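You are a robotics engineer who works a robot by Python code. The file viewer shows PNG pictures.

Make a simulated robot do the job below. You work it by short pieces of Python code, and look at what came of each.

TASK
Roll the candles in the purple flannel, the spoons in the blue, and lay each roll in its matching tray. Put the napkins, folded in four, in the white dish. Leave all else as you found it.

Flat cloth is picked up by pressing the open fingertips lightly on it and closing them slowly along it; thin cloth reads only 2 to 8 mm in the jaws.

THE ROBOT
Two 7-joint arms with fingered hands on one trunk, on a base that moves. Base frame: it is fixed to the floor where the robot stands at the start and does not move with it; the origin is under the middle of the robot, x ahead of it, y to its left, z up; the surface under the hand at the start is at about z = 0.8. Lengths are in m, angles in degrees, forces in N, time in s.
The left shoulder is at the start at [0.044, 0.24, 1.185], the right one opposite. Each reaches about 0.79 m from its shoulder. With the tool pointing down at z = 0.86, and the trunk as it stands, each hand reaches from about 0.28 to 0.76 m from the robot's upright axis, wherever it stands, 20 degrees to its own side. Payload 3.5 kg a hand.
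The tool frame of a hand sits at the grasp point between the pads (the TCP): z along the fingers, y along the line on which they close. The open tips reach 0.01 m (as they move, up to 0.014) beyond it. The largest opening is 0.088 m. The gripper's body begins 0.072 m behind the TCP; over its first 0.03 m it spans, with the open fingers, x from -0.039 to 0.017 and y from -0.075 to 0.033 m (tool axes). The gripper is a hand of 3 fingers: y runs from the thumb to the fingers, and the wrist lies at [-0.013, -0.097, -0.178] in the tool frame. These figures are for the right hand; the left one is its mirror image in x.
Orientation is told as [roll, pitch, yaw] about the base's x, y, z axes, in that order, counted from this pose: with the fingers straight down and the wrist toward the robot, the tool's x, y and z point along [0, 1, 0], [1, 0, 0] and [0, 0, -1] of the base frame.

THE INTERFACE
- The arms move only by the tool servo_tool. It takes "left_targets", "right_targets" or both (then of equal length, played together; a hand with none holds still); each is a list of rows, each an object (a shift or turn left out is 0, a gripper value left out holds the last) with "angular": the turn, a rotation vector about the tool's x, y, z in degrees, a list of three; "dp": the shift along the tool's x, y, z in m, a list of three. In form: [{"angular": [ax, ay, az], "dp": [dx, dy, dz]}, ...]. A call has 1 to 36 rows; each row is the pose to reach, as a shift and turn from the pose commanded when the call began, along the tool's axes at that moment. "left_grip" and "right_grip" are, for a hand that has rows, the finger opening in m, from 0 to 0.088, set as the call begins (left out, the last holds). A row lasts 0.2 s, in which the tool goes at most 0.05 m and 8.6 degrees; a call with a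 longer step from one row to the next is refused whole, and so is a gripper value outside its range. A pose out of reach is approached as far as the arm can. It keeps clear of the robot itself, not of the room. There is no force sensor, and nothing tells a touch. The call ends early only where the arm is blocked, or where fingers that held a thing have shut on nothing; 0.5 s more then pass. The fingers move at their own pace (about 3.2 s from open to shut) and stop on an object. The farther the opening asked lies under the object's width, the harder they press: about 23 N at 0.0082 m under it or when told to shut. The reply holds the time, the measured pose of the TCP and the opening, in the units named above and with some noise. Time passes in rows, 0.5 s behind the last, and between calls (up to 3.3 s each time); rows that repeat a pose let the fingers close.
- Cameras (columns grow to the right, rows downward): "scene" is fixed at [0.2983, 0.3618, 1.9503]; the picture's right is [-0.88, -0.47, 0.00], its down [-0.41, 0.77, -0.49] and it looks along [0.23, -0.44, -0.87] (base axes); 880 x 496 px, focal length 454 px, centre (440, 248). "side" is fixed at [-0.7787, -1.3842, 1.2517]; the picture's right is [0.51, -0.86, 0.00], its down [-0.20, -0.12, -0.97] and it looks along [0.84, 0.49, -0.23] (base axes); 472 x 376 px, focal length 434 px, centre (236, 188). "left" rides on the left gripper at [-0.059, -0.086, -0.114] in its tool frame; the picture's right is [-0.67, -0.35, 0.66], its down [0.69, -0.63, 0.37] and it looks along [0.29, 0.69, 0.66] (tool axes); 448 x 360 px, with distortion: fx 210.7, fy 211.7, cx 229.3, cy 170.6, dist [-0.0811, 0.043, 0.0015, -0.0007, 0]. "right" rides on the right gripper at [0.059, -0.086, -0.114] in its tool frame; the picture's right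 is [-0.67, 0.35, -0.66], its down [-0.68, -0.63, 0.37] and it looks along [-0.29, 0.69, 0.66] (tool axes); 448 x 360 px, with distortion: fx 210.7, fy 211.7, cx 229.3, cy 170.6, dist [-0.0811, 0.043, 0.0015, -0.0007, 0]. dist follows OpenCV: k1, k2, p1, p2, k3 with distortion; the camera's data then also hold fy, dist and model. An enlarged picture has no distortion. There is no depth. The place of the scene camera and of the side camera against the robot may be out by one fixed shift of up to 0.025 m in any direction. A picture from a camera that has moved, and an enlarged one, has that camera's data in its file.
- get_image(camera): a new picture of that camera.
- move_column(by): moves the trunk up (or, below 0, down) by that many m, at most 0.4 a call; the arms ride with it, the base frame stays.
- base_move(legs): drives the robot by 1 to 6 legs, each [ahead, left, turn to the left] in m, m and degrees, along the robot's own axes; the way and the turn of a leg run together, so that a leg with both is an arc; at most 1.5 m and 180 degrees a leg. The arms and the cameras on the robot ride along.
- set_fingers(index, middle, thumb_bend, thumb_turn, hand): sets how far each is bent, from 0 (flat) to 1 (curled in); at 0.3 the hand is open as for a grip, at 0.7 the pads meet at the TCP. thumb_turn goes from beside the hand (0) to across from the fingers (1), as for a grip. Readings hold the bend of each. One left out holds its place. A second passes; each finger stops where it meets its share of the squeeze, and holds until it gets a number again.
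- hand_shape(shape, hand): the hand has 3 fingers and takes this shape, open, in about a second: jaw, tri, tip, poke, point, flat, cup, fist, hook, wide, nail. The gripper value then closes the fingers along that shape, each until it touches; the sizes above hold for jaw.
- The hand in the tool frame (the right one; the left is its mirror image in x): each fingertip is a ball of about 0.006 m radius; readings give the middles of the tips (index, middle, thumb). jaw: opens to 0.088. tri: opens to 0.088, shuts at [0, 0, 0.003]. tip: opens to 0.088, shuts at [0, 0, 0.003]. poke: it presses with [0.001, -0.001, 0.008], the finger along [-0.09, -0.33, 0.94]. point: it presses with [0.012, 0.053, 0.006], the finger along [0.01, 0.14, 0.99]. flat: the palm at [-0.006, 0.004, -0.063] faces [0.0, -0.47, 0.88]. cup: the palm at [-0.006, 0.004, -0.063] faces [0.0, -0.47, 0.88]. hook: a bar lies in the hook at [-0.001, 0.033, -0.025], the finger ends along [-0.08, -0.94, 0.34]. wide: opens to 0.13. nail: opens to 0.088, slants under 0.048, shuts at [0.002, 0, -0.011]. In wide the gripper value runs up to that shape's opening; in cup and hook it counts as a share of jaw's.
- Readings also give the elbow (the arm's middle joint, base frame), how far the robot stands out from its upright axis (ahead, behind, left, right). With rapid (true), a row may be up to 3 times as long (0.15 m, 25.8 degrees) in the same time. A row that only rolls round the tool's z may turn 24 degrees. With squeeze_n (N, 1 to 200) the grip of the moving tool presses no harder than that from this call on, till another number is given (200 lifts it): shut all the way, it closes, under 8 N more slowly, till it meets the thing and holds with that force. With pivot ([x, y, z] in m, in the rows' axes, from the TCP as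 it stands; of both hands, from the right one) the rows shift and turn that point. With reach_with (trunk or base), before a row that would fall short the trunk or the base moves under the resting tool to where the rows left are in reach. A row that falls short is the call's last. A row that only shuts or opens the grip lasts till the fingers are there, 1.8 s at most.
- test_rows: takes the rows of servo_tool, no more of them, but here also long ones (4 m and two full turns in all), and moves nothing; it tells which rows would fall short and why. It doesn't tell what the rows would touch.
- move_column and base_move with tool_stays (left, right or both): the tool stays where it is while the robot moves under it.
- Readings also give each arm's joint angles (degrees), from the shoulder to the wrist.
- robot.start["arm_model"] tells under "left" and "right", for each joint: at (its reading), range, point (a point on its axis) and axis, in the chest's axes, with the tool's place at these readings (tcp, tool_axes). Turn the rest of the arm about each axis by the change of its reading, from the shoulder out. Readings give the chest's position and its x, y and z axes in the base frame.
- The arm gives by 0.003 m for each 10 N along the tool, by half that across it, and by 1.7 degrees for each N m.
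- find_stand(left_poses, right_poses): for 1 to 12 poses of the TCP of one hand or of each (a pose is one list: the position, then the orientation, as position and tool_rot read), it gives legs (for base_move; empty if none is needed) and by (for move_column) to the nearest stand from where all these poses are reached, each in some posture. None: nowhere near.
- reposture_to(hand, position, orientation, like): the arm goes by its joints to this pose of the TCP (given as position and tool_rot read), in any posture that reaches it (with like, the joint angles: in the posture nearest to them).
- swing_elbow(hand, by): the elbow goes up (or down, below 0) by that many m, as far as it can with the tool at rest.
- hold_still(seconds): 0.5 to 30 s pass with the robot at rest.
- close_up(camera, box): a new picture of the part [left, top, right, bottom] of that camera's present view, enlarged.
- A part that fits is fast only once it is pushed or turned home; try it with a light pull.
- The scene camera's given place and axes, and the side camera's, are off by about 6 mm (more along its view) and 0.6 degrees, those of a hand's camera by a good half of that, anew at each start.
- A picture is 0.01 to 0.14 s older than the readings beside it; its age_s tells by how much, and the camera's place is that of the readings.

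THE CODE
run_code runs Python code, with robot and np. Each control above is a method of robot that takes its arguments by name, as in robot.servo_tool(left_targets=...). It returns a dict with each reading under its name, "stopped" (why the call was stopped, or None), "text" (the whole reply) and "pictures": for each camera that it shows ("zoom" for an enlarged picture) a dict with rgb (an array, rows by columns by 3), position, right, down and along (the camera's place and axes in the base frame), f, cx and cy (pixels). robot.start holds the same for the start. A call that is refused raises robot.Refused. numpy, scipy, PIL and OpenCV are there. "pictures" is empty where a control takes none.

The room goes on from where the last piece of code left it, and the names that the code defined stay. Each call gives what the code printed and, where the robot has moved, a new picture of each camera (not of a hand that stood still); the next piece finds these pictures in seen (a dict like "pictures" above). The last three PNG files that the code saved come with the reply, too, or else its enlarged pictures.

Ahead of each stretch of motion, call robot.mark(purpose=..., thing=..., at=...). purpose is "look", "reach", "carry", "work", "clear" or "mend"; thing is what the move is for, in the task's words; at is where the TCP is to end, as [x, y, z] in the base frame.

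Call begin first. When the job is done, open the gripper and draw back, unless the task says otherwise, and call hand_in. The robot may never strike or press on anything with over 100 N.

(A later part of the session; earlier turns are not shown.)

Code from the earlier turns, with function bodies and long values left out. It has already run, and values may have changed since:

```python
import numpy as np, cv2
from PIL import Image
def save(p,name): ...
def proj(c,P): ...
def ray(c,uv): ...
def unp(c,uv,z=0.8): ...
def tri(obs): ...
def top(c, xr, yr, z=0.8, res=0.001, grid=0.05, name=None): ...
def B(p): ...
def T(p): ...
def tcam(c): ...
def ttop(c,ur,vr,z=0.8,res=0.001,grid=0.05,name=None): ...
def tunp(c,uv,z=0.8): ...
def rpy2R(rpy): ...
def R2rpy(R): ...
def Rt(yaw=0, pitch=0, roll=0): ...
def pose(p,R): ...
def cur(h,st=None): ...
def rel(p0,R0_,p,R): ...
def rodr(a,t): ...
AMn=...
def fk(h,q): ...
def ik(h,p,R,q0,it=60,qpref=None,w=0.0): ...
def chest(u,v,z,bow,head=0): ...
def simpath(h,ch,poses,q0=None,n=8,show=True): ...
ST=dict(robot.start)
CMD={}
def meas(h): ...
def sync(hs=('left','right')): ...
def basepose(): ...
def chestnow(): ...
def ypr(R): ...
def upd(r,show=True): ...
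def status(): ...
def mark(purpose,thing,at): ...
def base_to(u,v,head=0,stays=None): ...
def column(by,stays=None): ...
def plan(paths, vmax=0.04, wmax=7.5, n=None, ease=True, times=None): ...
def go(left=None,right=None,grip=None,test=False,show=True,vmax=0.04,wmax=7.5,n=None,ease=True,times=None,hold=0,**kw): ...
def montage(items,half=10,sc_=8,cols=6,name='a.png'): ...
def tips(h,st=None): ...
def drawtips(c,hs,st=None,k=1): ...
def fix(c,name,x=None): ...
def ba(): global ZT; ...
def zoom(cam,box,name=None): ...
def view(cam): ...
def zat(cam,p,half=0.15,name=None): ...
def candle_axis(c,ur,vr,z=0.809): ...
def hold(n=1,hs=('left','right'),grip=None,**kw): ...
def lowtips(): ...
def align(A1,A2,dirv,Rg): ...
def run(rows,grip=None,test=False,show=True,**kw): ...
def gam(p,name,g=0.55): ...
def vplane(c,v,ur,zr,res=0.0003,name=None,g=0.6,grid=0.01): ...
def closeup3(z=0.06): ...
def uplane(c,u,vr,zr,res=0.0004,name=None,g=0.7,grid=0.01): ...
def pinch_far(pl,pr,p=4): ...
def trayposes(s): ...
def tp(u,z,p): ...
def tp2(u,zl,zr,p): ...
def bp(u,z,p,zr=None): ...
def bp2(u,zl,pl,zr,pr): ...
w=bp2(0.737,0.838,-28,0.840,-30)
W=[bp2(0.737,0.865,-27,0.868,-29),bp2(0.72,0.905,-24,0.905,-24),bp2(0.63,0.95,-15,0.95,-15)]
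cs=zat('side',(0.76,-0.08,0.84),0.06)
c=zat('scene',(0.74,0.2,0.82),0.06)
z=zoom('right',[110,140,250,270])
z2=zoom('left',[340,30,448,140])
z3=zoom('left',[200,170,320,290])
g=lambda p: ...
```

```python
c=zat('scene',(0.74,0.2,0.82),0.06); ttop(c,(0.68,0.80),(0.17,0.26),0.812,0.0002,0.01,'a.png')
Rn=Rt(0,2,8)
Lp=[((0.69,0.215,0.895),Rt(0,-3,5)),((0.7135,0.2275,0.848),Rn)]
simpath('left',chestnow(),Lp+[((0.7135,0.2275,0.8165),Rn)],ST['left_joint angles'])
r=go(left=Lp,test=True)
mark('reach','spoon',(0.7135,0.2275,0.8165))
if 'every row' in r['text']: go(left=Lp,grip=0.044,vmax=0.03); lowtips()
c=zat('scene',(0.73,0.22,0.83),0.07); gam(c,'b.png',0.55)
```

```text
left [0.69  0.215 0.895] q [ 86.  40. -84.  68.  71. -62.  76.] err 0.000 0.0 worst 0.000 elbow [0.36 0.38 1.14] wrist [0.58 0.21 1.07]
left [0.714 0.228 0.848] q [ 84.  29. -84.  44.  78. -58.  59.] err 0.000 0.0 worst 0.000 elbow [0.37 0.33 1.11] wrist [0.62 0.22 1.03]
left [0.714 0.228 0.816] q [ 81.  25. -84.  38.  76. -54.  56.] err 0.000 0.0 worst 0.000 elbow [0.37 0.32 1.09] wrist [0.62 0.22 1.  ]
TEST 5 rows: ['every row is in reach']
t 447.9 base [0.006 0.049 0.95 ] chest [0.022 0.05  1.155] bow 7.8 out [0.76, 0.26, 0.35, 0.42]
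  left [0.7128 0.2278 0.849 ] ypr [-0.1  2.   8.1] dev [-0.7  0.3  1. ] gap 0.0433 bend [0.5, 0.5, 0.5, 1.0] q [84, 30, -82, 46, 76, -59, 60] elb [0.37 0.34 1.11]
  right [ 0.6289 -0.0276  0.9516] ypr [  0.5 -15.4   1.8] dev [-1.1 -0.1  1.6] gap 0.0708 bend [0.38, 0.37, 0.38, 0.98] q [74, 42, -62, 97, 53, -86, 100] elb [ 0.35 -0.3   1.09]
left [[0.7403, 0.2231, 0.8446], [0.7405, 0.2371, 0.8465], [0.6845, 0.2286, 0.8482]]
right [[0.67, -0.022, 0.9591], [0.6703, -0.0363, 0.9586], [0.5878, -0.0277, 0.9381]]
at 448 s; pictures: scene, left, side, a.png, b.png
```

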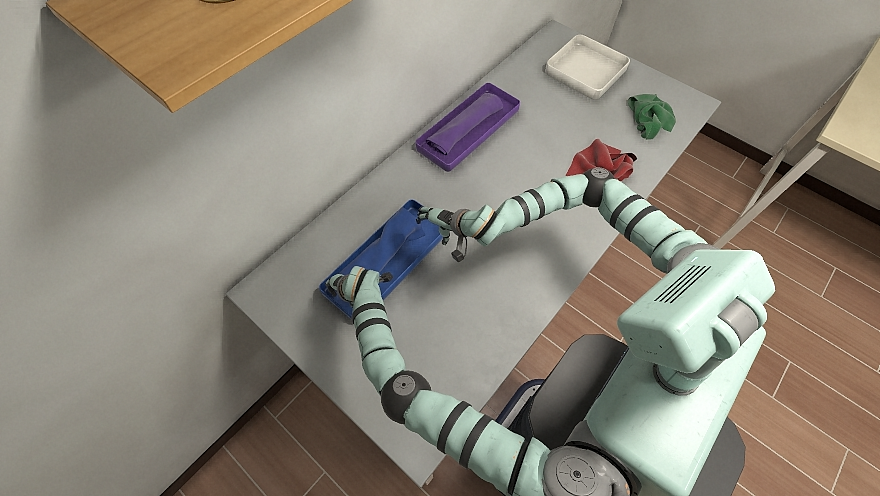

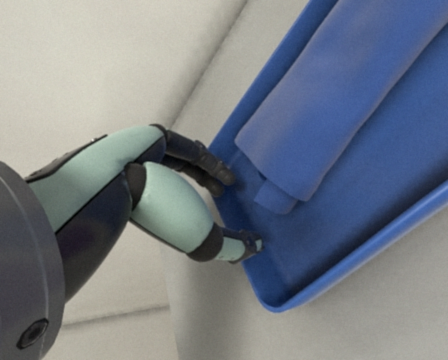

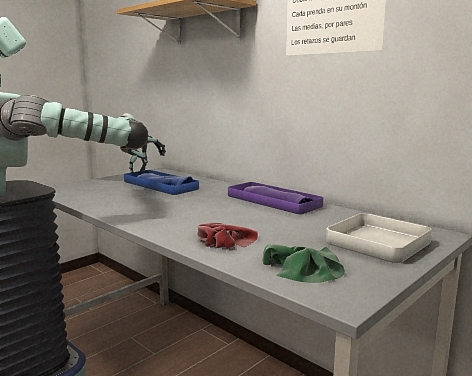

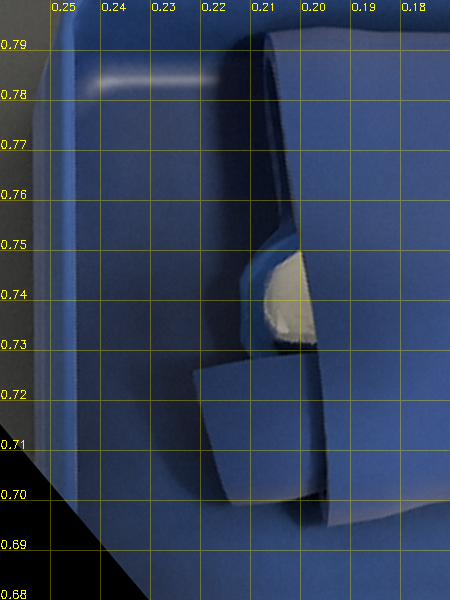

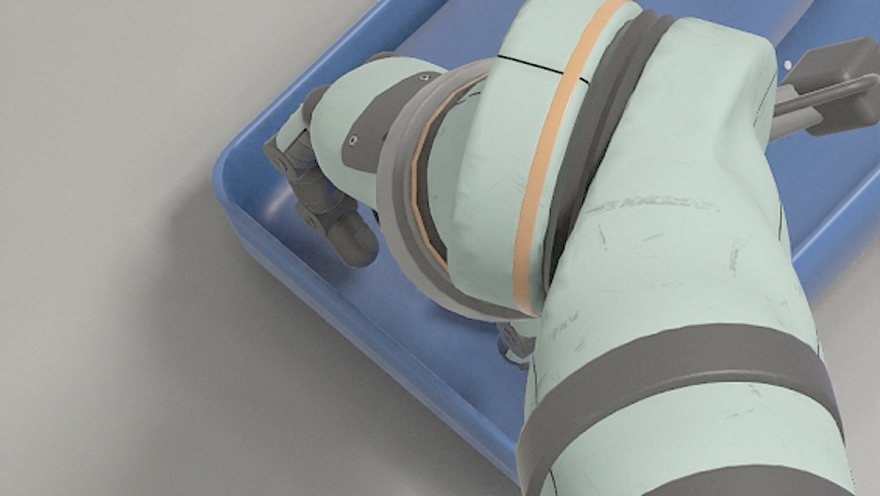

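```python
mark('work','spoon',(0.7135,0.208,0.82))
go(left=[((0.7135,0.2255,0.835),Rn),((0.7135,0.2252,0.820),Rn)],vmax=0.012,show=False); lowtips()
go(left=[((0.7135,0.2075,0.820),Rn)],n=6); 
gam(view('left'),'a.png',0.6)
mark('clear','spoon',(0.63,0.15,0.95))
go(left=[((0.7135,0.214,0.828),Rn),((0.71,0.212,0.87),Rt(0,0,6)),((0.60,0.15,0.95),Rt(0,-8,-2))],vmax=0.035)
c=zat('scene',(0.74,0.2,0.82),0.06); ttop(c,(0.68,0.80),(0.17,0.26),0.812,0.0002,0.01,'b.png')
c=zat('scene',(0.73,0.06,0.83),0.2); ttop(c,(0.62,0.83),(-0.16,0.28),0.82,0.0005,0.02,'c.png')
```

```text
left [[0.741, 0.2201, 0.8158], [0.7412, 0.234, 0.8177], [0.6852, 0.2256, 0.8192]]
right [[0.6701, -0.022, 0.9589], [0.6703, -0.0363, 0.9585], [0.5878, -0.0277, 0.9381]]
t 451.3 base [0.006 0.049 0.95 ] chest [0.022 0.05  1.155] bow 7.8 out [0.76, 0.26, 0.32, 0.42]
  left [0.7132 0.2078 0.8206] ypr [-0.1  1.8  8.1] dev [-0.3  0.3  0.6] gap 0.0435 bend [0.5, 0.5, 0.5, 1.0] q [82, 24, -82, 39, 74, -56, 59] elb [0.37 0.31 1.09]
  right [ 0.6289 -0.0275  0.9515] ypr [  0.4 -15.3   1.8] dev [-1.1 -0.   1.5] gap 0.0708 bend [0.38, 0.37, 0.38, 0.98] q [74, 42, -62, 97, 53, -86, 100] elb [ 0.35 -0.3   1.09]
t 453.7 base [0.006 0.049 0.95 ] chest [0.021 0.05  1.155] bow 7.8 out [0.67, 0.26, 0.43, 0.42]
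  left [0.5987 0.1505 0.9504] ypr [ 0.1 -7.9 -2.3] dev [-1.3  0.5  0.4] gap 0.0437 bend [0.5, 0.5, 0.5, 1.0] q [90, 50, -83, 101, 66, -77, 106] elb [0.35 0.42 1.17]
  right [ 0.6289 -0.0275  0.9515] ypr [  0.4 -15.3   1.8] dev [-1.1 -0.   1.5] gap 0.0708 bend [0.38, 0.37, 0.38, 0.98] q [74, 42, -62, 97, 53, -86, 100] elb [ 0.35 -0.3   1.09]
at 454 s; pictures: scene, left, side, a.png, b.png, c.png
```

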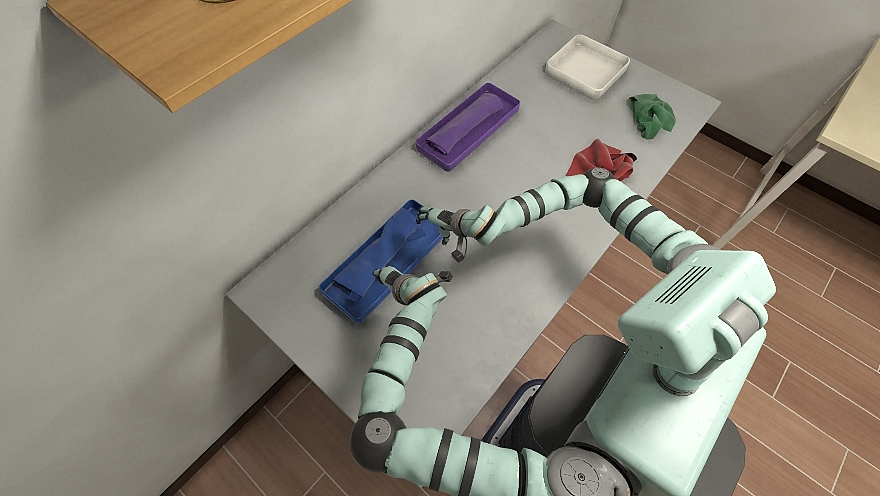

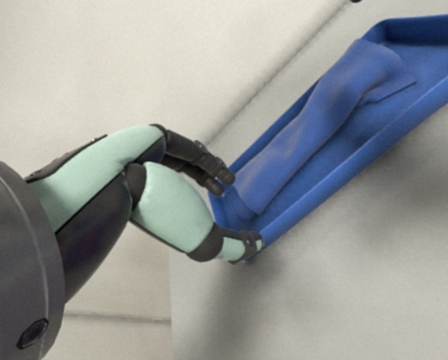

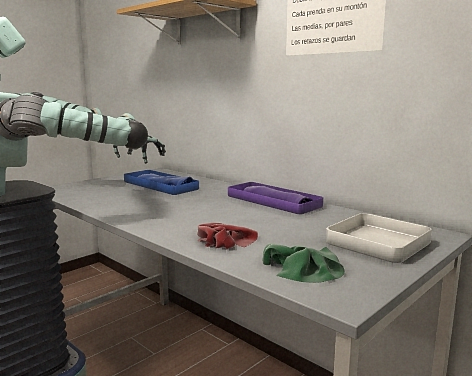

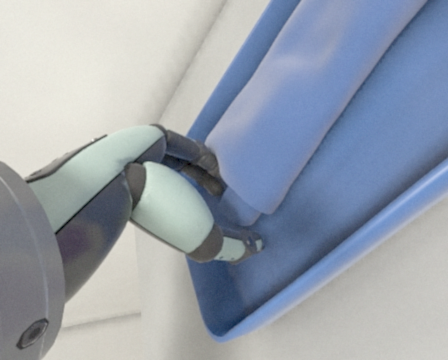

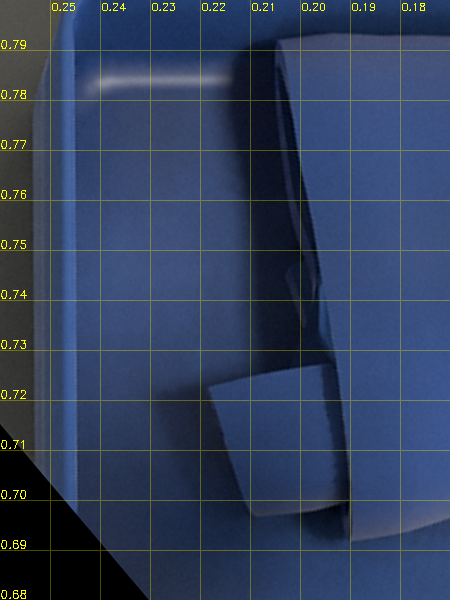

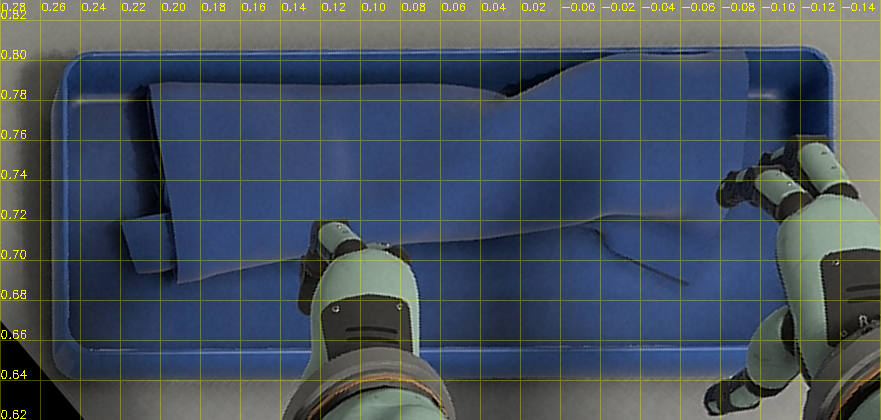

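```python
c=zat('scene',(0.43,-0.64,0.82),0.125); gam(c,'a.png',0.7); cr=c
cs=zat('side',(0.43,-0.64,0.82),0.11); gam(cs,'b.png',0.7); crs=cs
ttop(c,(0.28,0.58),(-0.80,-0.48),0.803,0.0004,0.02,'c.png')
```

```text
at 454 s; pictures: a.png, b.png, c.png
```

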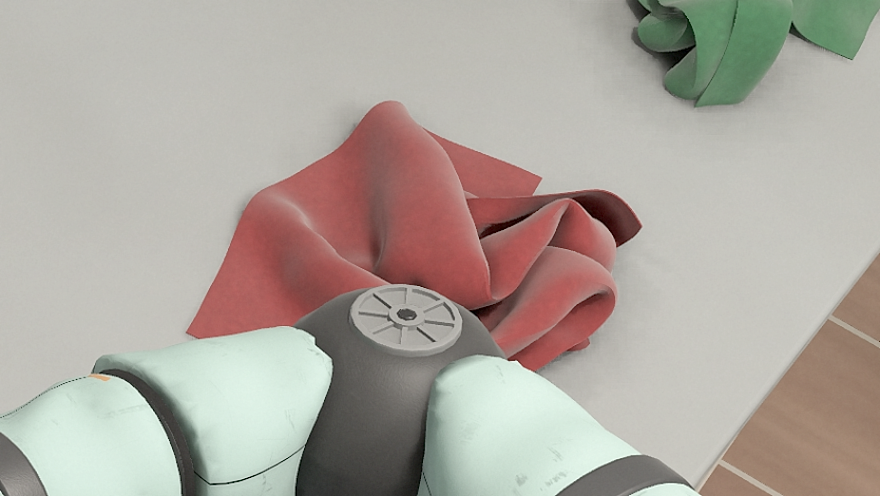

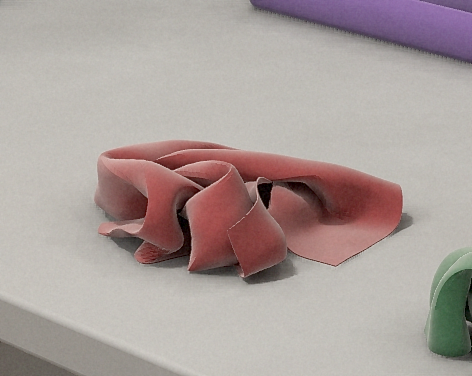

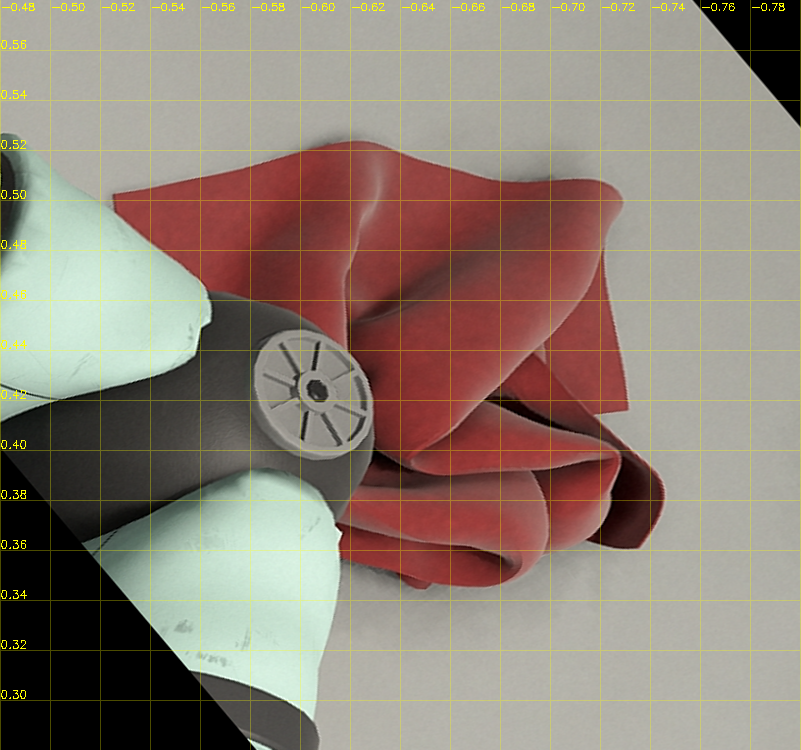

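```python
c=zat('scene',(0.43,-0.95,0.82),0.125); gam(c,'a.png',0.7); cg=c
cs=zat('side',(0.43,-0.95,0.82),0.12); gam(cs,'b.png',0.7); cgs=cs
c=zat('scene',(0.6,-0.9,0.82),0.33); ttop(c,(0.24,1.0),(-1.22,-0.45),0.803,0.001,0.05,'c.png')
```

```text
at 454 s; pictures: a.png, b.png, c.png
```

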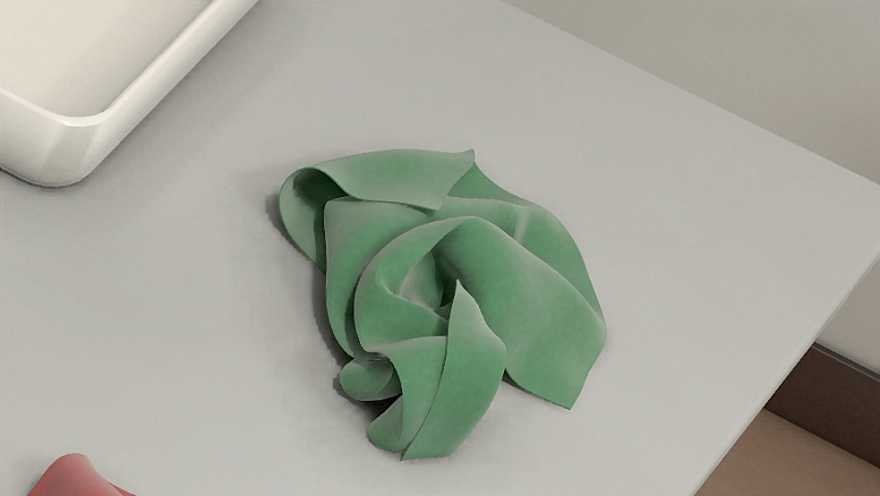

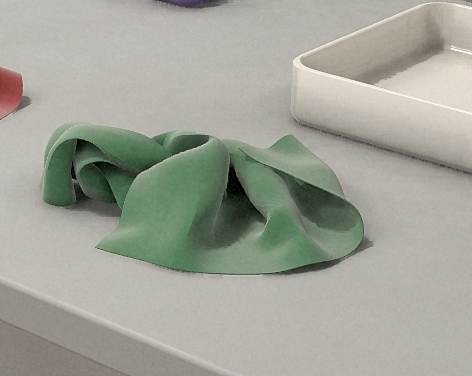

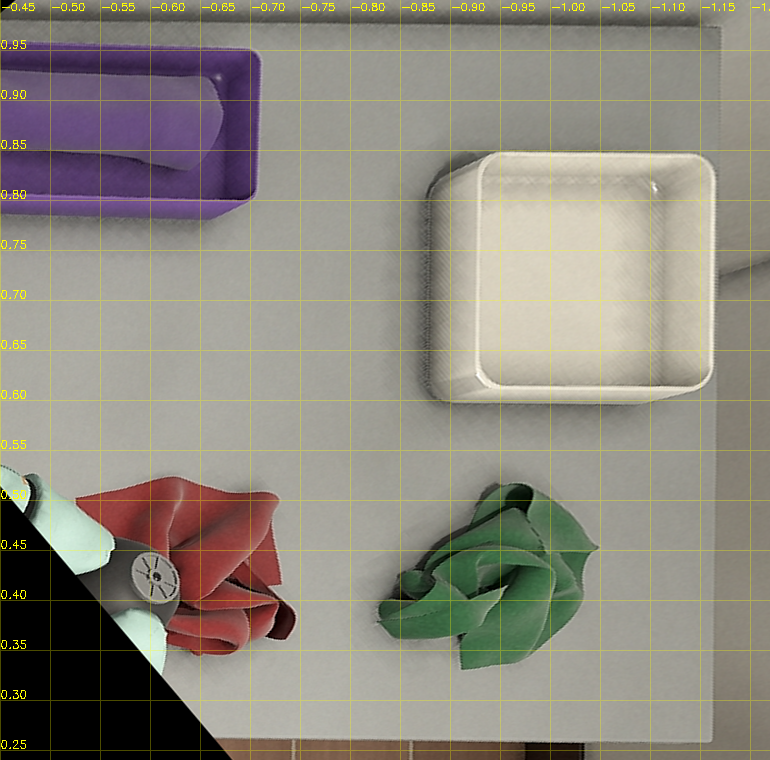

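```python
print(AMn['right']['rng'].tolist())
for bv in (-0.45,-0.55,-0.62):
  for yw in (-45,-60,-80):
    ch=chest(-0.06+0.012,bv,1.156,7.7)
    q=simpath('right',ch,[((0.56,bv-0.09,0.95),Rt(0,-15,2)),((0.47,-0.72,0.87),Rt(yw*0.8,2,0))],ST['right_joint angles'],show=False)
    print(bv,yw,end=' '); simpath('right',ch,[((0.44,-0.722,0.81),Rt(yw,4,0))],q)
c=view('scene'); ttop(c,(-0.6,1.1),(-2.0,-0.4),0.0,0.002,0.1,'a.png'); ttop(c,(-0.6,1.1),(-2.0,-0.4),0.75,0.002,0.1,'b.png')
```

```text
[[-66.0, 170.0], [-23.0, 147.0], [-147.0, 147.0], [2.0, 144.0], [-164.0, 164.0], [-164.0, 164.0], [-172.0, 172.0]]
-0.45 -45 right [ 0.44  -0.722  0.81 ] q [  54.   57.  -63.  106.   70. -108.  141.] err 0.000 0.0 worst 0.000 elbow [ 0.2  -0.9   1.05] wrist [ 0.37 -0.67  0.99]
-0.45 -60 right [ 0.44  -0.722  0.81 ] q [  55.   53.  -62.  102.   79. -121.  159.] err 0.000 0.0 worst 0.000 elbow [ 0.21 -0.88  1.05] wrist [ 0.39 -0.66  0.99]
-0.45 -80 right [ 0.44  -0.722  0.81 ] q [ 112.   35. -145.   94.  109.  -61.  171.] err 0.000 0.0 worst 0.000 elbow [ 0.3  -0.73  1.24] wrist [ 0.41 -0.64  0.99]
-0.55 -45 right [ 0.44  -0.722  0.81 ] q [  59.   42.  -65.  102.   76. -123.  154.] err 0.000 0.0 worst 0.000 elbow [ 0.24 -0.93  1.03] wrist [ 0.37 -0.67  0.99]
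-0.55 -60 right [ 0.44  -0.722  0.81 ] q [  49.   31.  -48.   96.   81. -148.  171.] err 0.000 0.0 worst 0.000 elbow [ 0.22 -0.89  0.97] wrist [ 0.39 -0.66  0.99]
-0.55 -80 right [ 0.44  -0.722  0.81 ] q [ 116.   18. -146.   88.  125.  -61.  171.] err 0.000 0.0 worst 0.000 elbow [ 0.3  -0.74  1.24] wrist [ 0.41 -0.64  0.99]
-0.62 -45 right [ 0.44  -0.722  0.81 ] q [  62.   30.  -66.   95.   79. -130.  161.] err 0.000 0.0 worst 0.000 elbow [ 0.26 -0.94  1.01] wrist [ 0.37 -0.67  0.99]
-0.62 -60 right [ 0.44  -0.722  0.81 ] q [  46.   11.  -38.   88.   71. -161.  171.] err 0.000 0.0 worst 0.000 elbow [ 0.21 -0.87  0.93] wrist [ 0.39 -0.66  0.99]
-0.62 -80 right [ 0.44  -0.722  0.81 ] q [  41.  -14.   -8.   79.   24. -154.  155.] err 0.000 0.0 worst 0.000 elbow [ 0.16 -0.76  0.92] wrist [ 0.41 -0.64  0.99]
at 454 s; pictures: a.png, b.png
```

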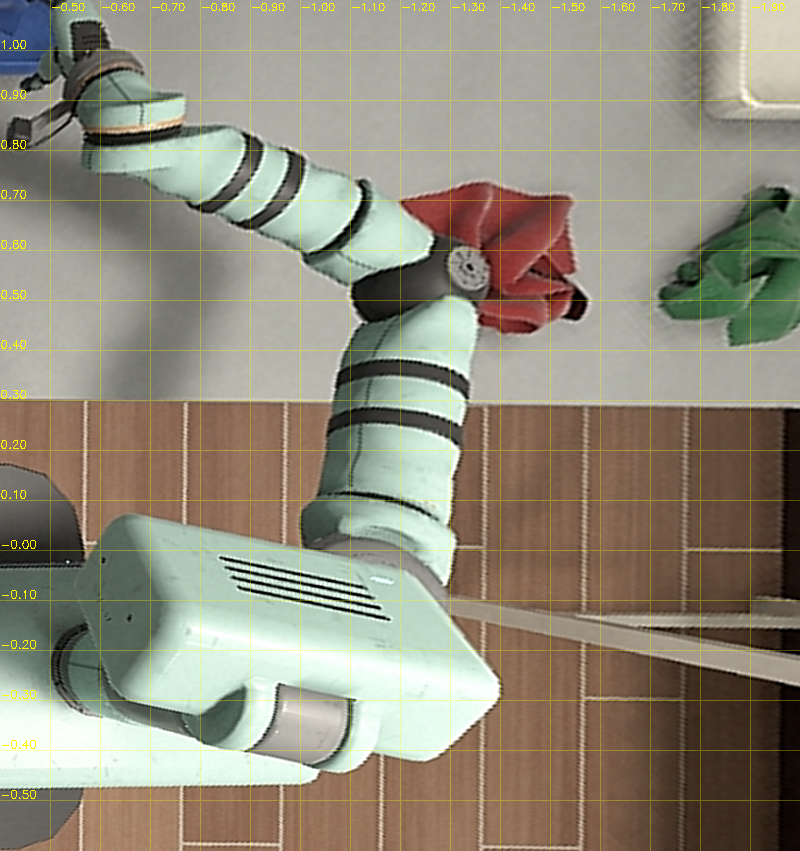

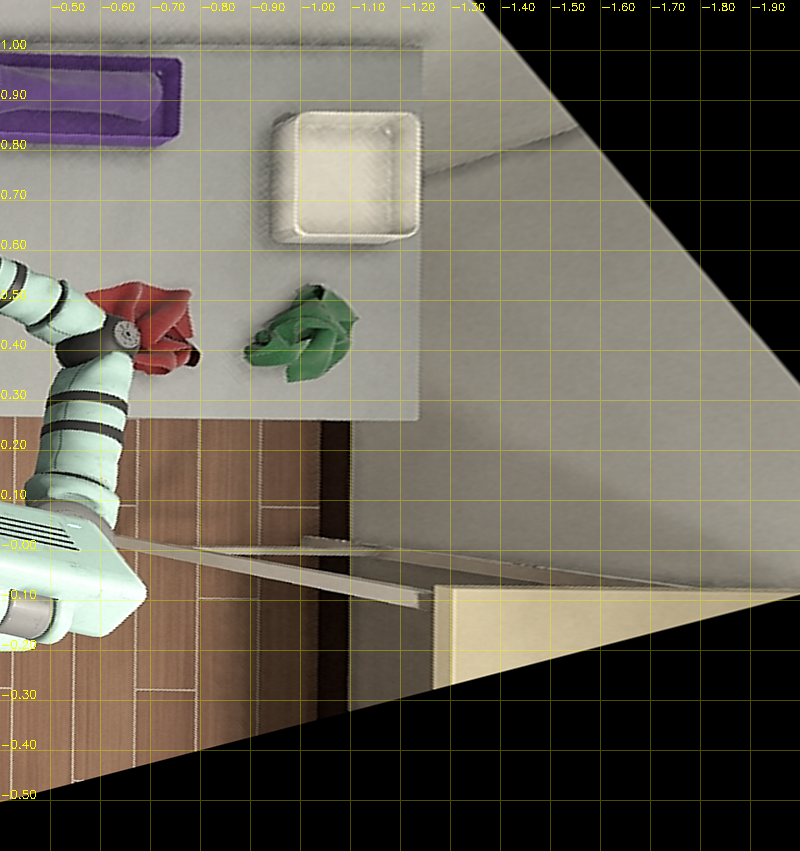

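```python
mark('reach','red napkin',(0.44,-0.722,0.81))
base_to(-0.06,-0.44,0)
c=zat('scene',(0.43,-0.64,0.82),0.125); gam(c,'a.png',0.7)
a=ttop(view('right'),(0.32,0.56),(-0.78,-0.48),0.802,0.0005,0.02); b=ttop(view('left'),(0.32,0.56),(-0.78,-0.48),0.802,0.0005,0.02)
Image.fromarray(np.hstack([b,a])).save('b.png')
ttop(crs,(0.36,0.56),(-0.80,-0.6),0.801,0.0003,0.01,'c.png')
```

```text
t 456.8 base [-0.064 -0.438 -0.55 ] chest [-0.05  -0.436  1.155] bow 7.8 out [0.67, 0.25, 0.44, 0.42]
  left [ 0.5296 -0.348   0.9499] ypr [-1.1 -7.9 -2.4] dev [0. 0. 0.] gap 0.0437 bend [0.5, 0.5, 0.5, 1.0] q [90, 50, -83, 101, 66, -77, 106] elb [ 0.28 -0.07  1.17]
  right [ 0.5555 -0.5262  0.9514] ypr [ -0.8 -15.3   1.7] dev [0. 0. 0.] gap 0.0708 bend [0.38, 0.37, 0.38, 0.98] q [74, 42, -62, 97, 53, -86, 100] elb [ 0.27 -0.8   1.09]
at 457 s; pictures: scene, right, left, side, a.png, b.png, c.png
```

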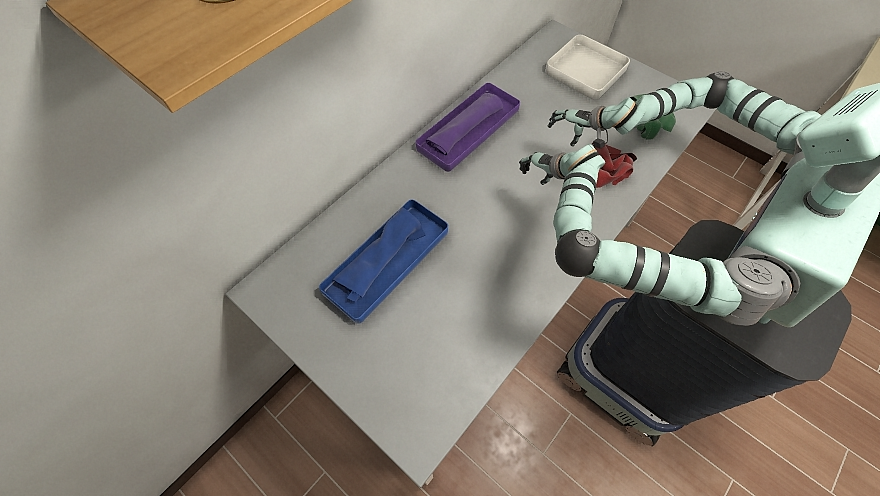

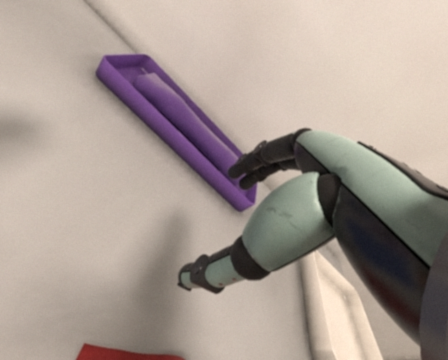

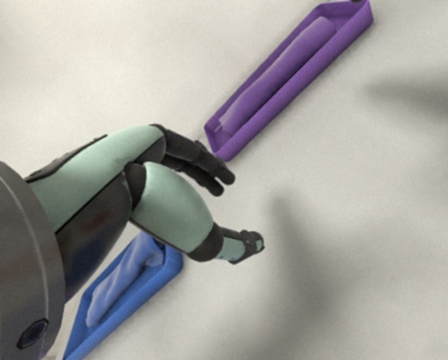

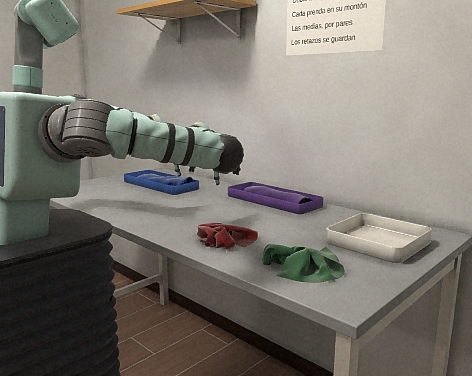

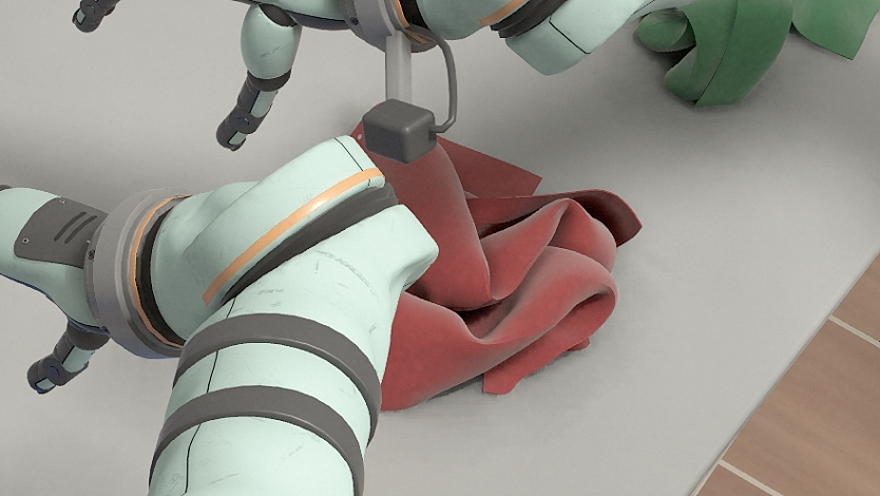

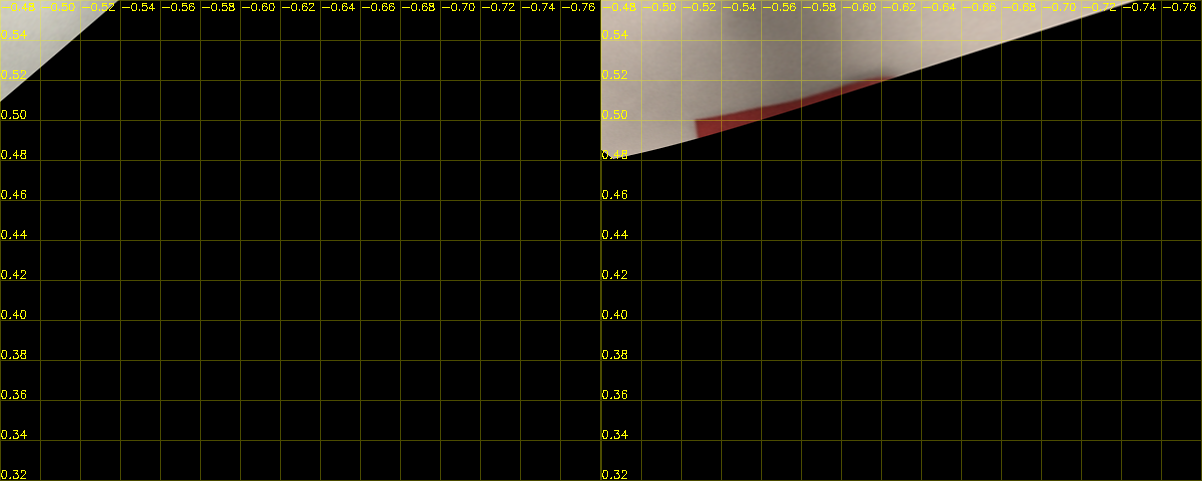

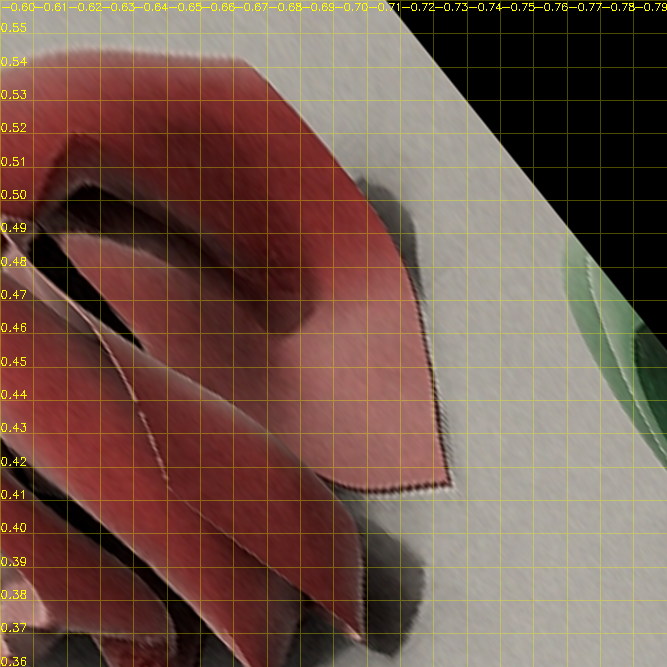

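```python
RB=Rt(-58,1,0)
Rp=[((0.50,-0.65,0.91),Rt(-28,-6,1)),((0.447,-0.718,0.862),Rt(-54,0,0)),((0.4400,-0.722,0.826),RB)]
Lp=[((0.525,-0.36,0.945),Rt(-1,-6,-2)),((0.515,-0.39,0.925),Rt(-1,-3,-2)),((0.51,-0.41,0.905),Rt(0,0,-2))]
r=go(Lp,Rp,test=True,vmax=0.035)
if 'every row' in r['text']: go(Lp,Rp,grip=0.034,vmax=0.035)
lowtips()
ttop(view('right'),(0.38,0.52),(-0.79,-0.64),0.801,0.00025,0.01,'a.png')
cs=zat('side',(0.43,-0.70,0.82),0.08); gam(cs,'b.png',0.7)
```

```text
TEST 10 rows: ['every row is in reach']
t 459.8 base [-0.064 -0.438 -0.55 ] chest [-0.051 -0.439  1.155] bow 7.8 out [0.63, 0.25, 0.37, 0.5]
  left [ 0.5096 -0.4123  0.9055] ypr [-0.1  0.  -1.6] dev [-0.4 -2.3  0.5] gap 0.0347 bend [0.55, 0.54, 0.54, 1.0] q [90, 37, -84, 92, 73, -81, 109] elb [ 0.3  -0.13  1.15]
  right [ 0.4403 -0.7241  0.8251] ypr [-58.    1.1   0.2] dev [ 0.3 -2.1 -0.9] gap 0.0338 bend [0.55, 0.54, 0.55, 1.0] q [56, 56, -62, 105, 78, -122, 158] elb [ 0.2  -0.88  1.06]
left [[0.5324, -0.4173, 0.903], [0.5328, -0.4027, 0.9026], [0.4858, -0.413, 0.9029]]
right [[0.4564, -0.7404, 0.8219], [0.4455, -0.7479, 0.8217], [0.4276, -0.704, 0.8219]]
at 460 s; pictures: scene, right, left, side, a.png, b.png
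```

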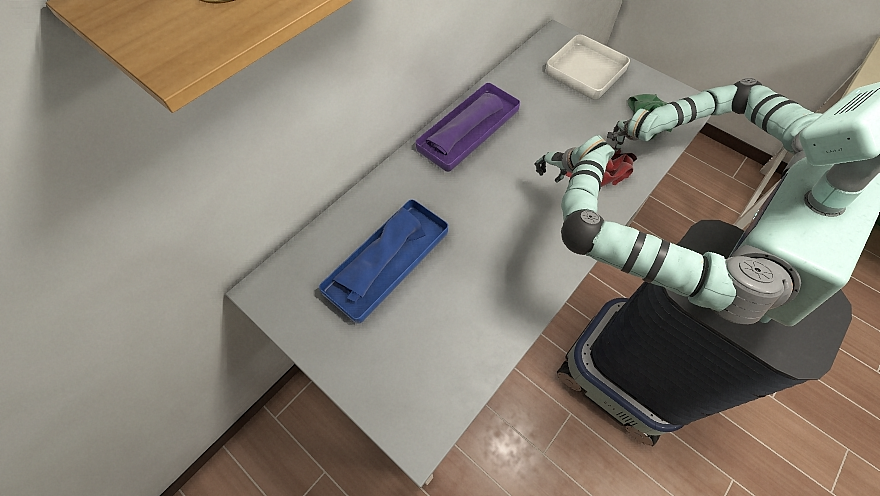

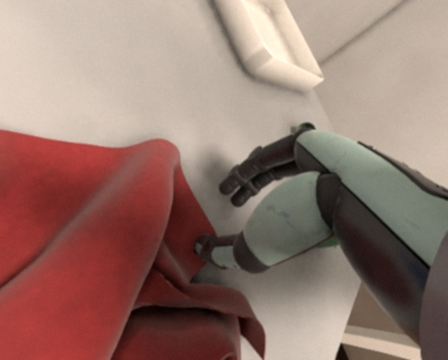

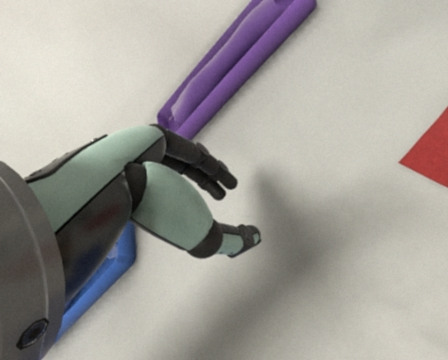

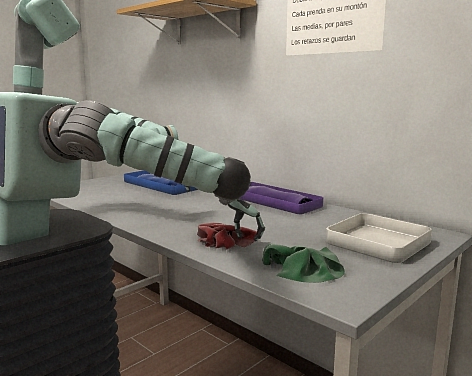

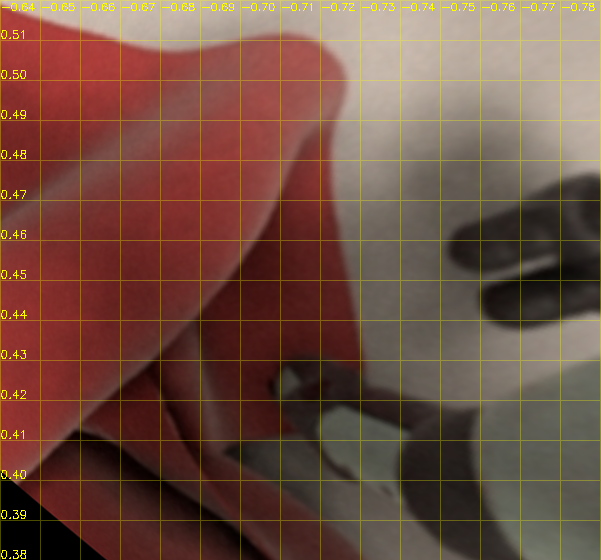

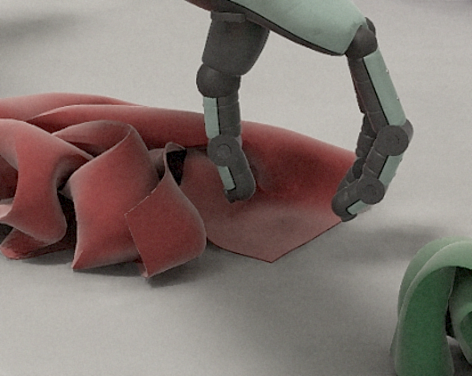

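```python
def pinch1(h,p,R,z=0.8088,shift=0.006,sq=22,n=7):
    y=R[:,1].copy(); y[2]=0; y/=np.linalg.norm(y)
    go(**{h:[((p[0],p[1],z),R)]},vmax=0.014,show=False); print('down',T(tips(h)).round(4).tolist(),((meas(h)[0]-CMD[h][0])*1000).round(1))
    go(**{h:[((p[0]-shift*y[0],p[1]-shift*y[1],z-0.0005),R)]},n=n,ease=False,grip=0.0,squeeze_n=sq,show=False); print('shut',T(tips(h)).round(4).tolist(),((meas(h)[0]-CMD[h][0])*1000).round(1),ST[h+'_finger_gap'])
pinch1('right',(0.440,-0.720),RB)
mark('work','red napkin',(0.48,-0.76,0.85))
go(right=[((0.44,-0.722,0.828),RB),((0.465,-0.75,0.85),Rt(-35,0,0))],vmax=0.015)
cs=zat('side',(0.45,-0.68,0.83),0.13); gam(cs,'b.png',0.7)
z=zoom('right',[130,140,330,300]); gam(z,'a.png',0.7)
```

```text
down [[0.4566, -0.7385, 0.8066], [0.4457, -0.746, 0.8064], [0.4279, -0.7021, 0.8064]] [ 0.6 -2.2  0.9]
shut [[0.4437, -0.7177, 0.8064], [0.4324, -0.7247, 0.8058], [0.4342, -0.7104, 0.8069]] [ 1.6 -2.4  1.9] 0.0
t 466.6 base [-0.064 -0.438 -0.55 ] chest [-0.051 -0.439  1.155] bow 7.8 out [0.63, 0.25, 0.37, 0.54]
  left [ 0.51   -0.4115  0.9053] ypr [-0.2  0.  -1.6] dev [-0.  -1.5  0.3] gap 0.0347 bend [0.55, 0.54, 0.54, 1.0] q [89, 37, -84, 92, 73, -81, 109] elb [ 0.3  -0.13  1.15]
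  right [ 0.4649 -0.7521  0.8486] ypr [-34.9   0.    0.2] dev [-0.1 -2.1 -1.4] gap 0.0 bend [0.71, 0.71, 0.69, 1.0] q [53, 64, -58, 107, 65, -97, 122] elb [ 0.18 -0.91  1.08]
at 467 s; pictures: scene, right, side, b.png, a.png
```

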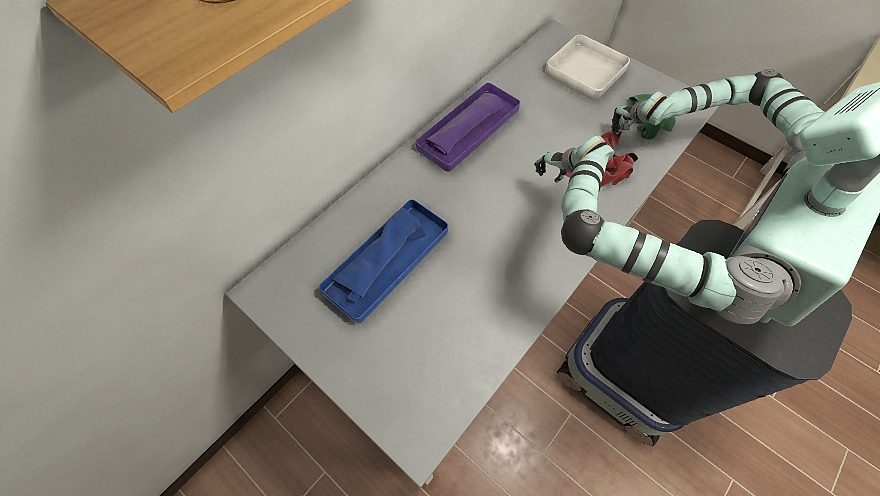

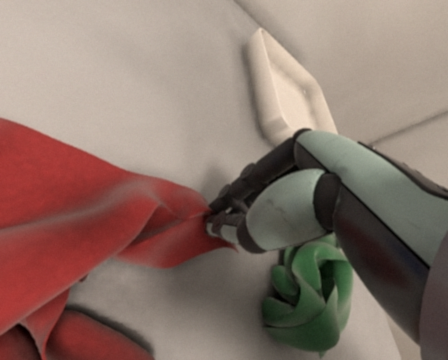

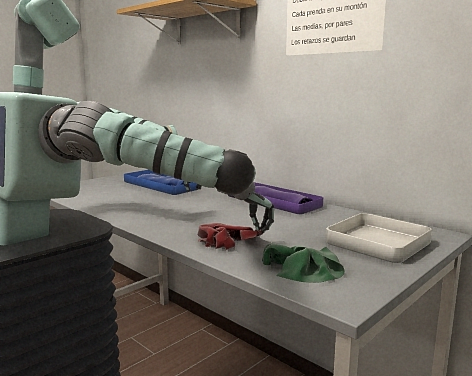

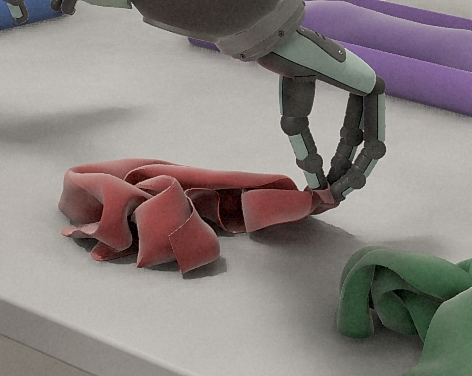

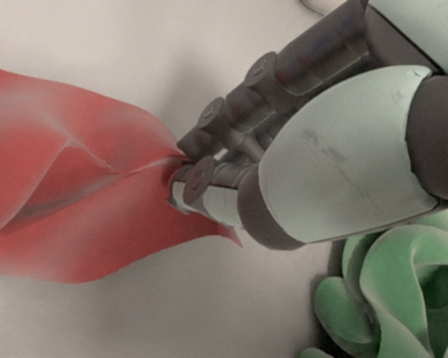

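```python
mark('reach','red napkin',(0.497,-0.547,0.81))
Lp=[((0.503,-0.50,0.865),Rt(3,1,-1)),((0.499,-0.543,0.828),Rt(6,1,0))]
Rp=[((0.474,-0.76,0.853),Rt(-15,0,1)),((0.478,-0.762,0.855),Rt(-5,0,2))]
r=go(Lp,Rp,test=True,vmax=0.03)
if 'every row' in r['text']: go(Lp,Rp,vmax=0.03)
lowtips()
ttop(view('left'),(0.43,0.56),(-0.64,-0.49),0.801,0.00025,0.01,'a.png')
cs=zat('side',(0.45,-0.62,0.83),0.13); gam(cs,'b.png',0.7)
```

```text
TEST 7 rows: ['every row is in reach']
t 468.5 base [-0.064 -0.438 -0.55 ] chest [-0.051 -0.44   1.156] bow 7.7 out [0.62, 0.25, 0.31, 0.56]
  left [ 0.4993 -0.5447  0.8277] ypr [5.8 0.9 0.1] dev [ 0.3 -1.7 -0.3] gap 0.0347 bend [0.55, 0.54, 0.54, 1.0] q [88, 5, -87, 59, 71, -82, 114] elb [ 0.29 -0.29  1.1 ]
  right [ 0.4786 -0.7637  0.854 ] ypr [-5.   0.   2.1] dev [ 0.6 -1.7 -1. ] gap 0.0 bend [0.71, 0.71, 0.69, 1.0] q [51, 73, -57, 104, 63, -62, 77] elb [ 0.15 -0.93  1.1 ]
left [[0.5225, -0.5473, 0.8247], [0.5214, -0.5327, 0.8248], [0.4757, -0.5477, 0.8255]]
right [[0.4822, -0.7595, 0.8504], [0.4791, -0.7739, 0.8494], [0.4706, -0.7628, 0.8506]]
at 468 s; pictures: scene, right, left, side, a.png, b.png
```

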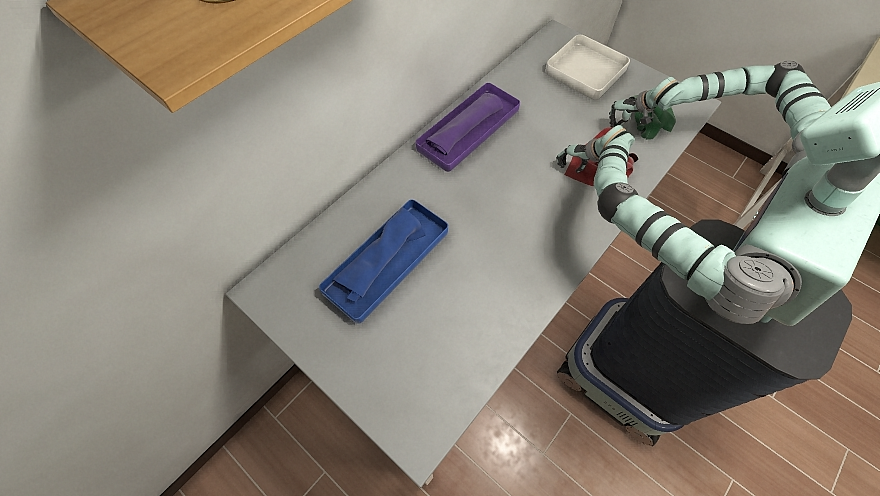

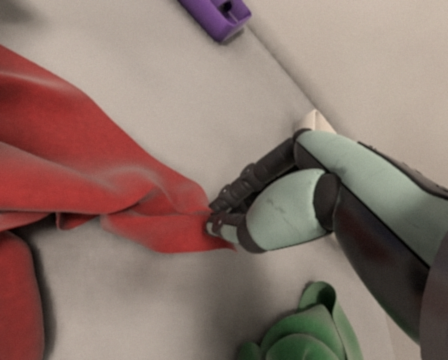

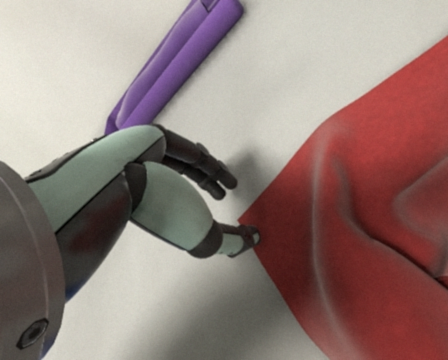

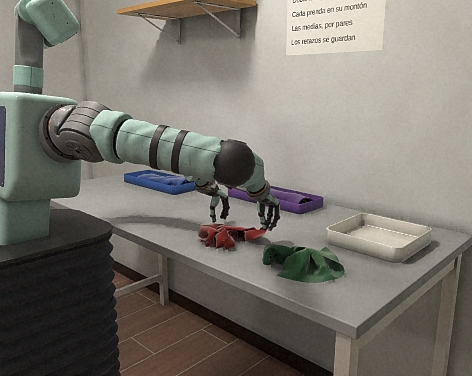

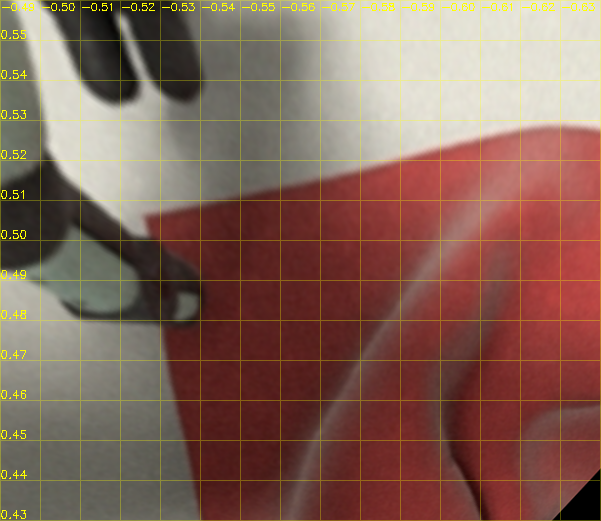

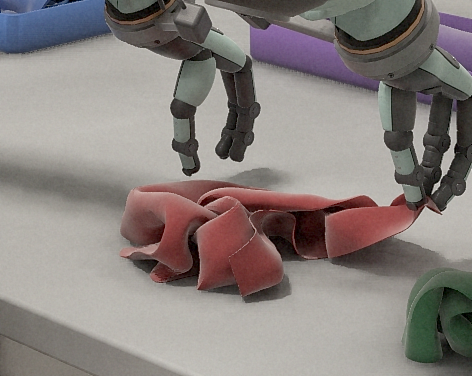

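```python
pinch1('left',(0.503,-0.543),Rt(6,1,0))
Lp=[((0.50,-0.54,0.86),Rt(5,0,-1)),((0.51,-0.47,1.0),Rt(2,-10,-2)),((0.54,-0.33,1.15),Rt(0,-22,-3))]
Rp=[((0.485,-0.768,0.88),Rt(-3,0,2)),((0.505,-0.715,1.0),Rt(0,-10,2)),((0.54,-0.58,1.15),Rt(0,-22,3))]
simpath('left',chestnow(),Lp,ST['left_joint angles']); simpath('right',chestnow(),Rp,ST['right_joint angles'])
r=go(Lp,Rp,test=True,vmax=0.035)
mark('work','red napkin',(0.54,-0.455,1.15))
if 'every row' in r['text']: go(Lp,Rp,vmax=0.035)
cs=zat('side',(0.52,-0.45,0.99),0.24); gam(cs,'b.png',0.7)
c=zat('scene',(0.52,-0.45,1.0),0.22); gam(c,'a.png',0.7)
```

```text
down [[0.527, -0.546, 0.8067], [0.5253, -0.5323, 0.8075], [0.4797, -0.5477, 0.8082]] [ 0.3 -1.5  1.6]
shut [[0.4981, -0.5505, 0.8077], [0.4967, -0.5339, 0.8069], [0.4972, -0.5431, 0.8085]] [ 1.2 -1.4  1.1] 0.0
left [ 0.5  -0.54  0.86] q [ 90.  10. -86.  65.  72. -84. 116.] err 0.000 0.0 worst 0.000 elbow [ 0.3  -0.27  1.11] wrist [ 0.4  -0.53  1.04]
left [ 0.51 -0.47  1.  ] q [ 99.  32. -81.  92.  75. -93. 120.] err 0.000 0.0 worst 0.000 elbow [ 0.31 -0.18  1.19] wrist [ 0.38 -0.46  1.16]
left [ 0.54 -0.33  1.15] q [103.  60. -72. 106.  75. -85. 102.] err 0.000 0.0 worst 0.000 elbow [ 0.26 -0.05  1.25] wrist [ 0.38 -0.31  1.28]
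right [ 0.485 -0.768  0.88 ] q [ 54.  74. -57. 103.  68. -62.  72.] err 0.000 0.0 worst 0.000 elbow [ 0.15 -0.94  1.12] wrist [ 0.39 -0.78  1.06]
right [ 0.505 -0.715  1.   ] q [ 65.  76. -52. 111.  71. -72.  79.] err 0.000 0.0 worst 0.000 elbow [ 0.17 -0.93  1.15] wrist [ 0.38 -0.73  1.16]
right [ 0.54 -0.58  1.15] q [ 88.  58. -53. 106.  74. -94.  94.] err 0.000 0.0 worst 0.000 elbow [ 0.26 -0.85  1.19] wrist [ 0.38 -0.6   1.28]
TEST 13 rows: ['every row is in reach']
t 476.4 base [-0.064 -0.438 -0.55 ] chest [-0.051 -0.438  1.155] bow 7.8 out [0.63, 0.25, 0.45, 0.48]
  left [ 0.5395 -0.3313  1.1507] ypr [  0.  -21.9  -3. ] dev [-0.5 -1.3  0.7] gap 0.0 bend [0.72, 0.72, 0.73, 1.0] q [104, 60, -73, 106, 76, -86, 103] elb [ 0.25 -0.05  1.26]
  right [ 0.5392 -0.5815  1.1494] ypr [  0.  -22.    3.2] dev [-0.8 -1.5 -0.6] gap 0.0 bend [0.71, 0.71, 0.7, 1.0] q [88, 59, -52, 107, 74, -93, 94] elb [ 0.25 -0.85  1.2 ]
at 478 s; pictures: scene, right, left, side, b.png, a.png
```

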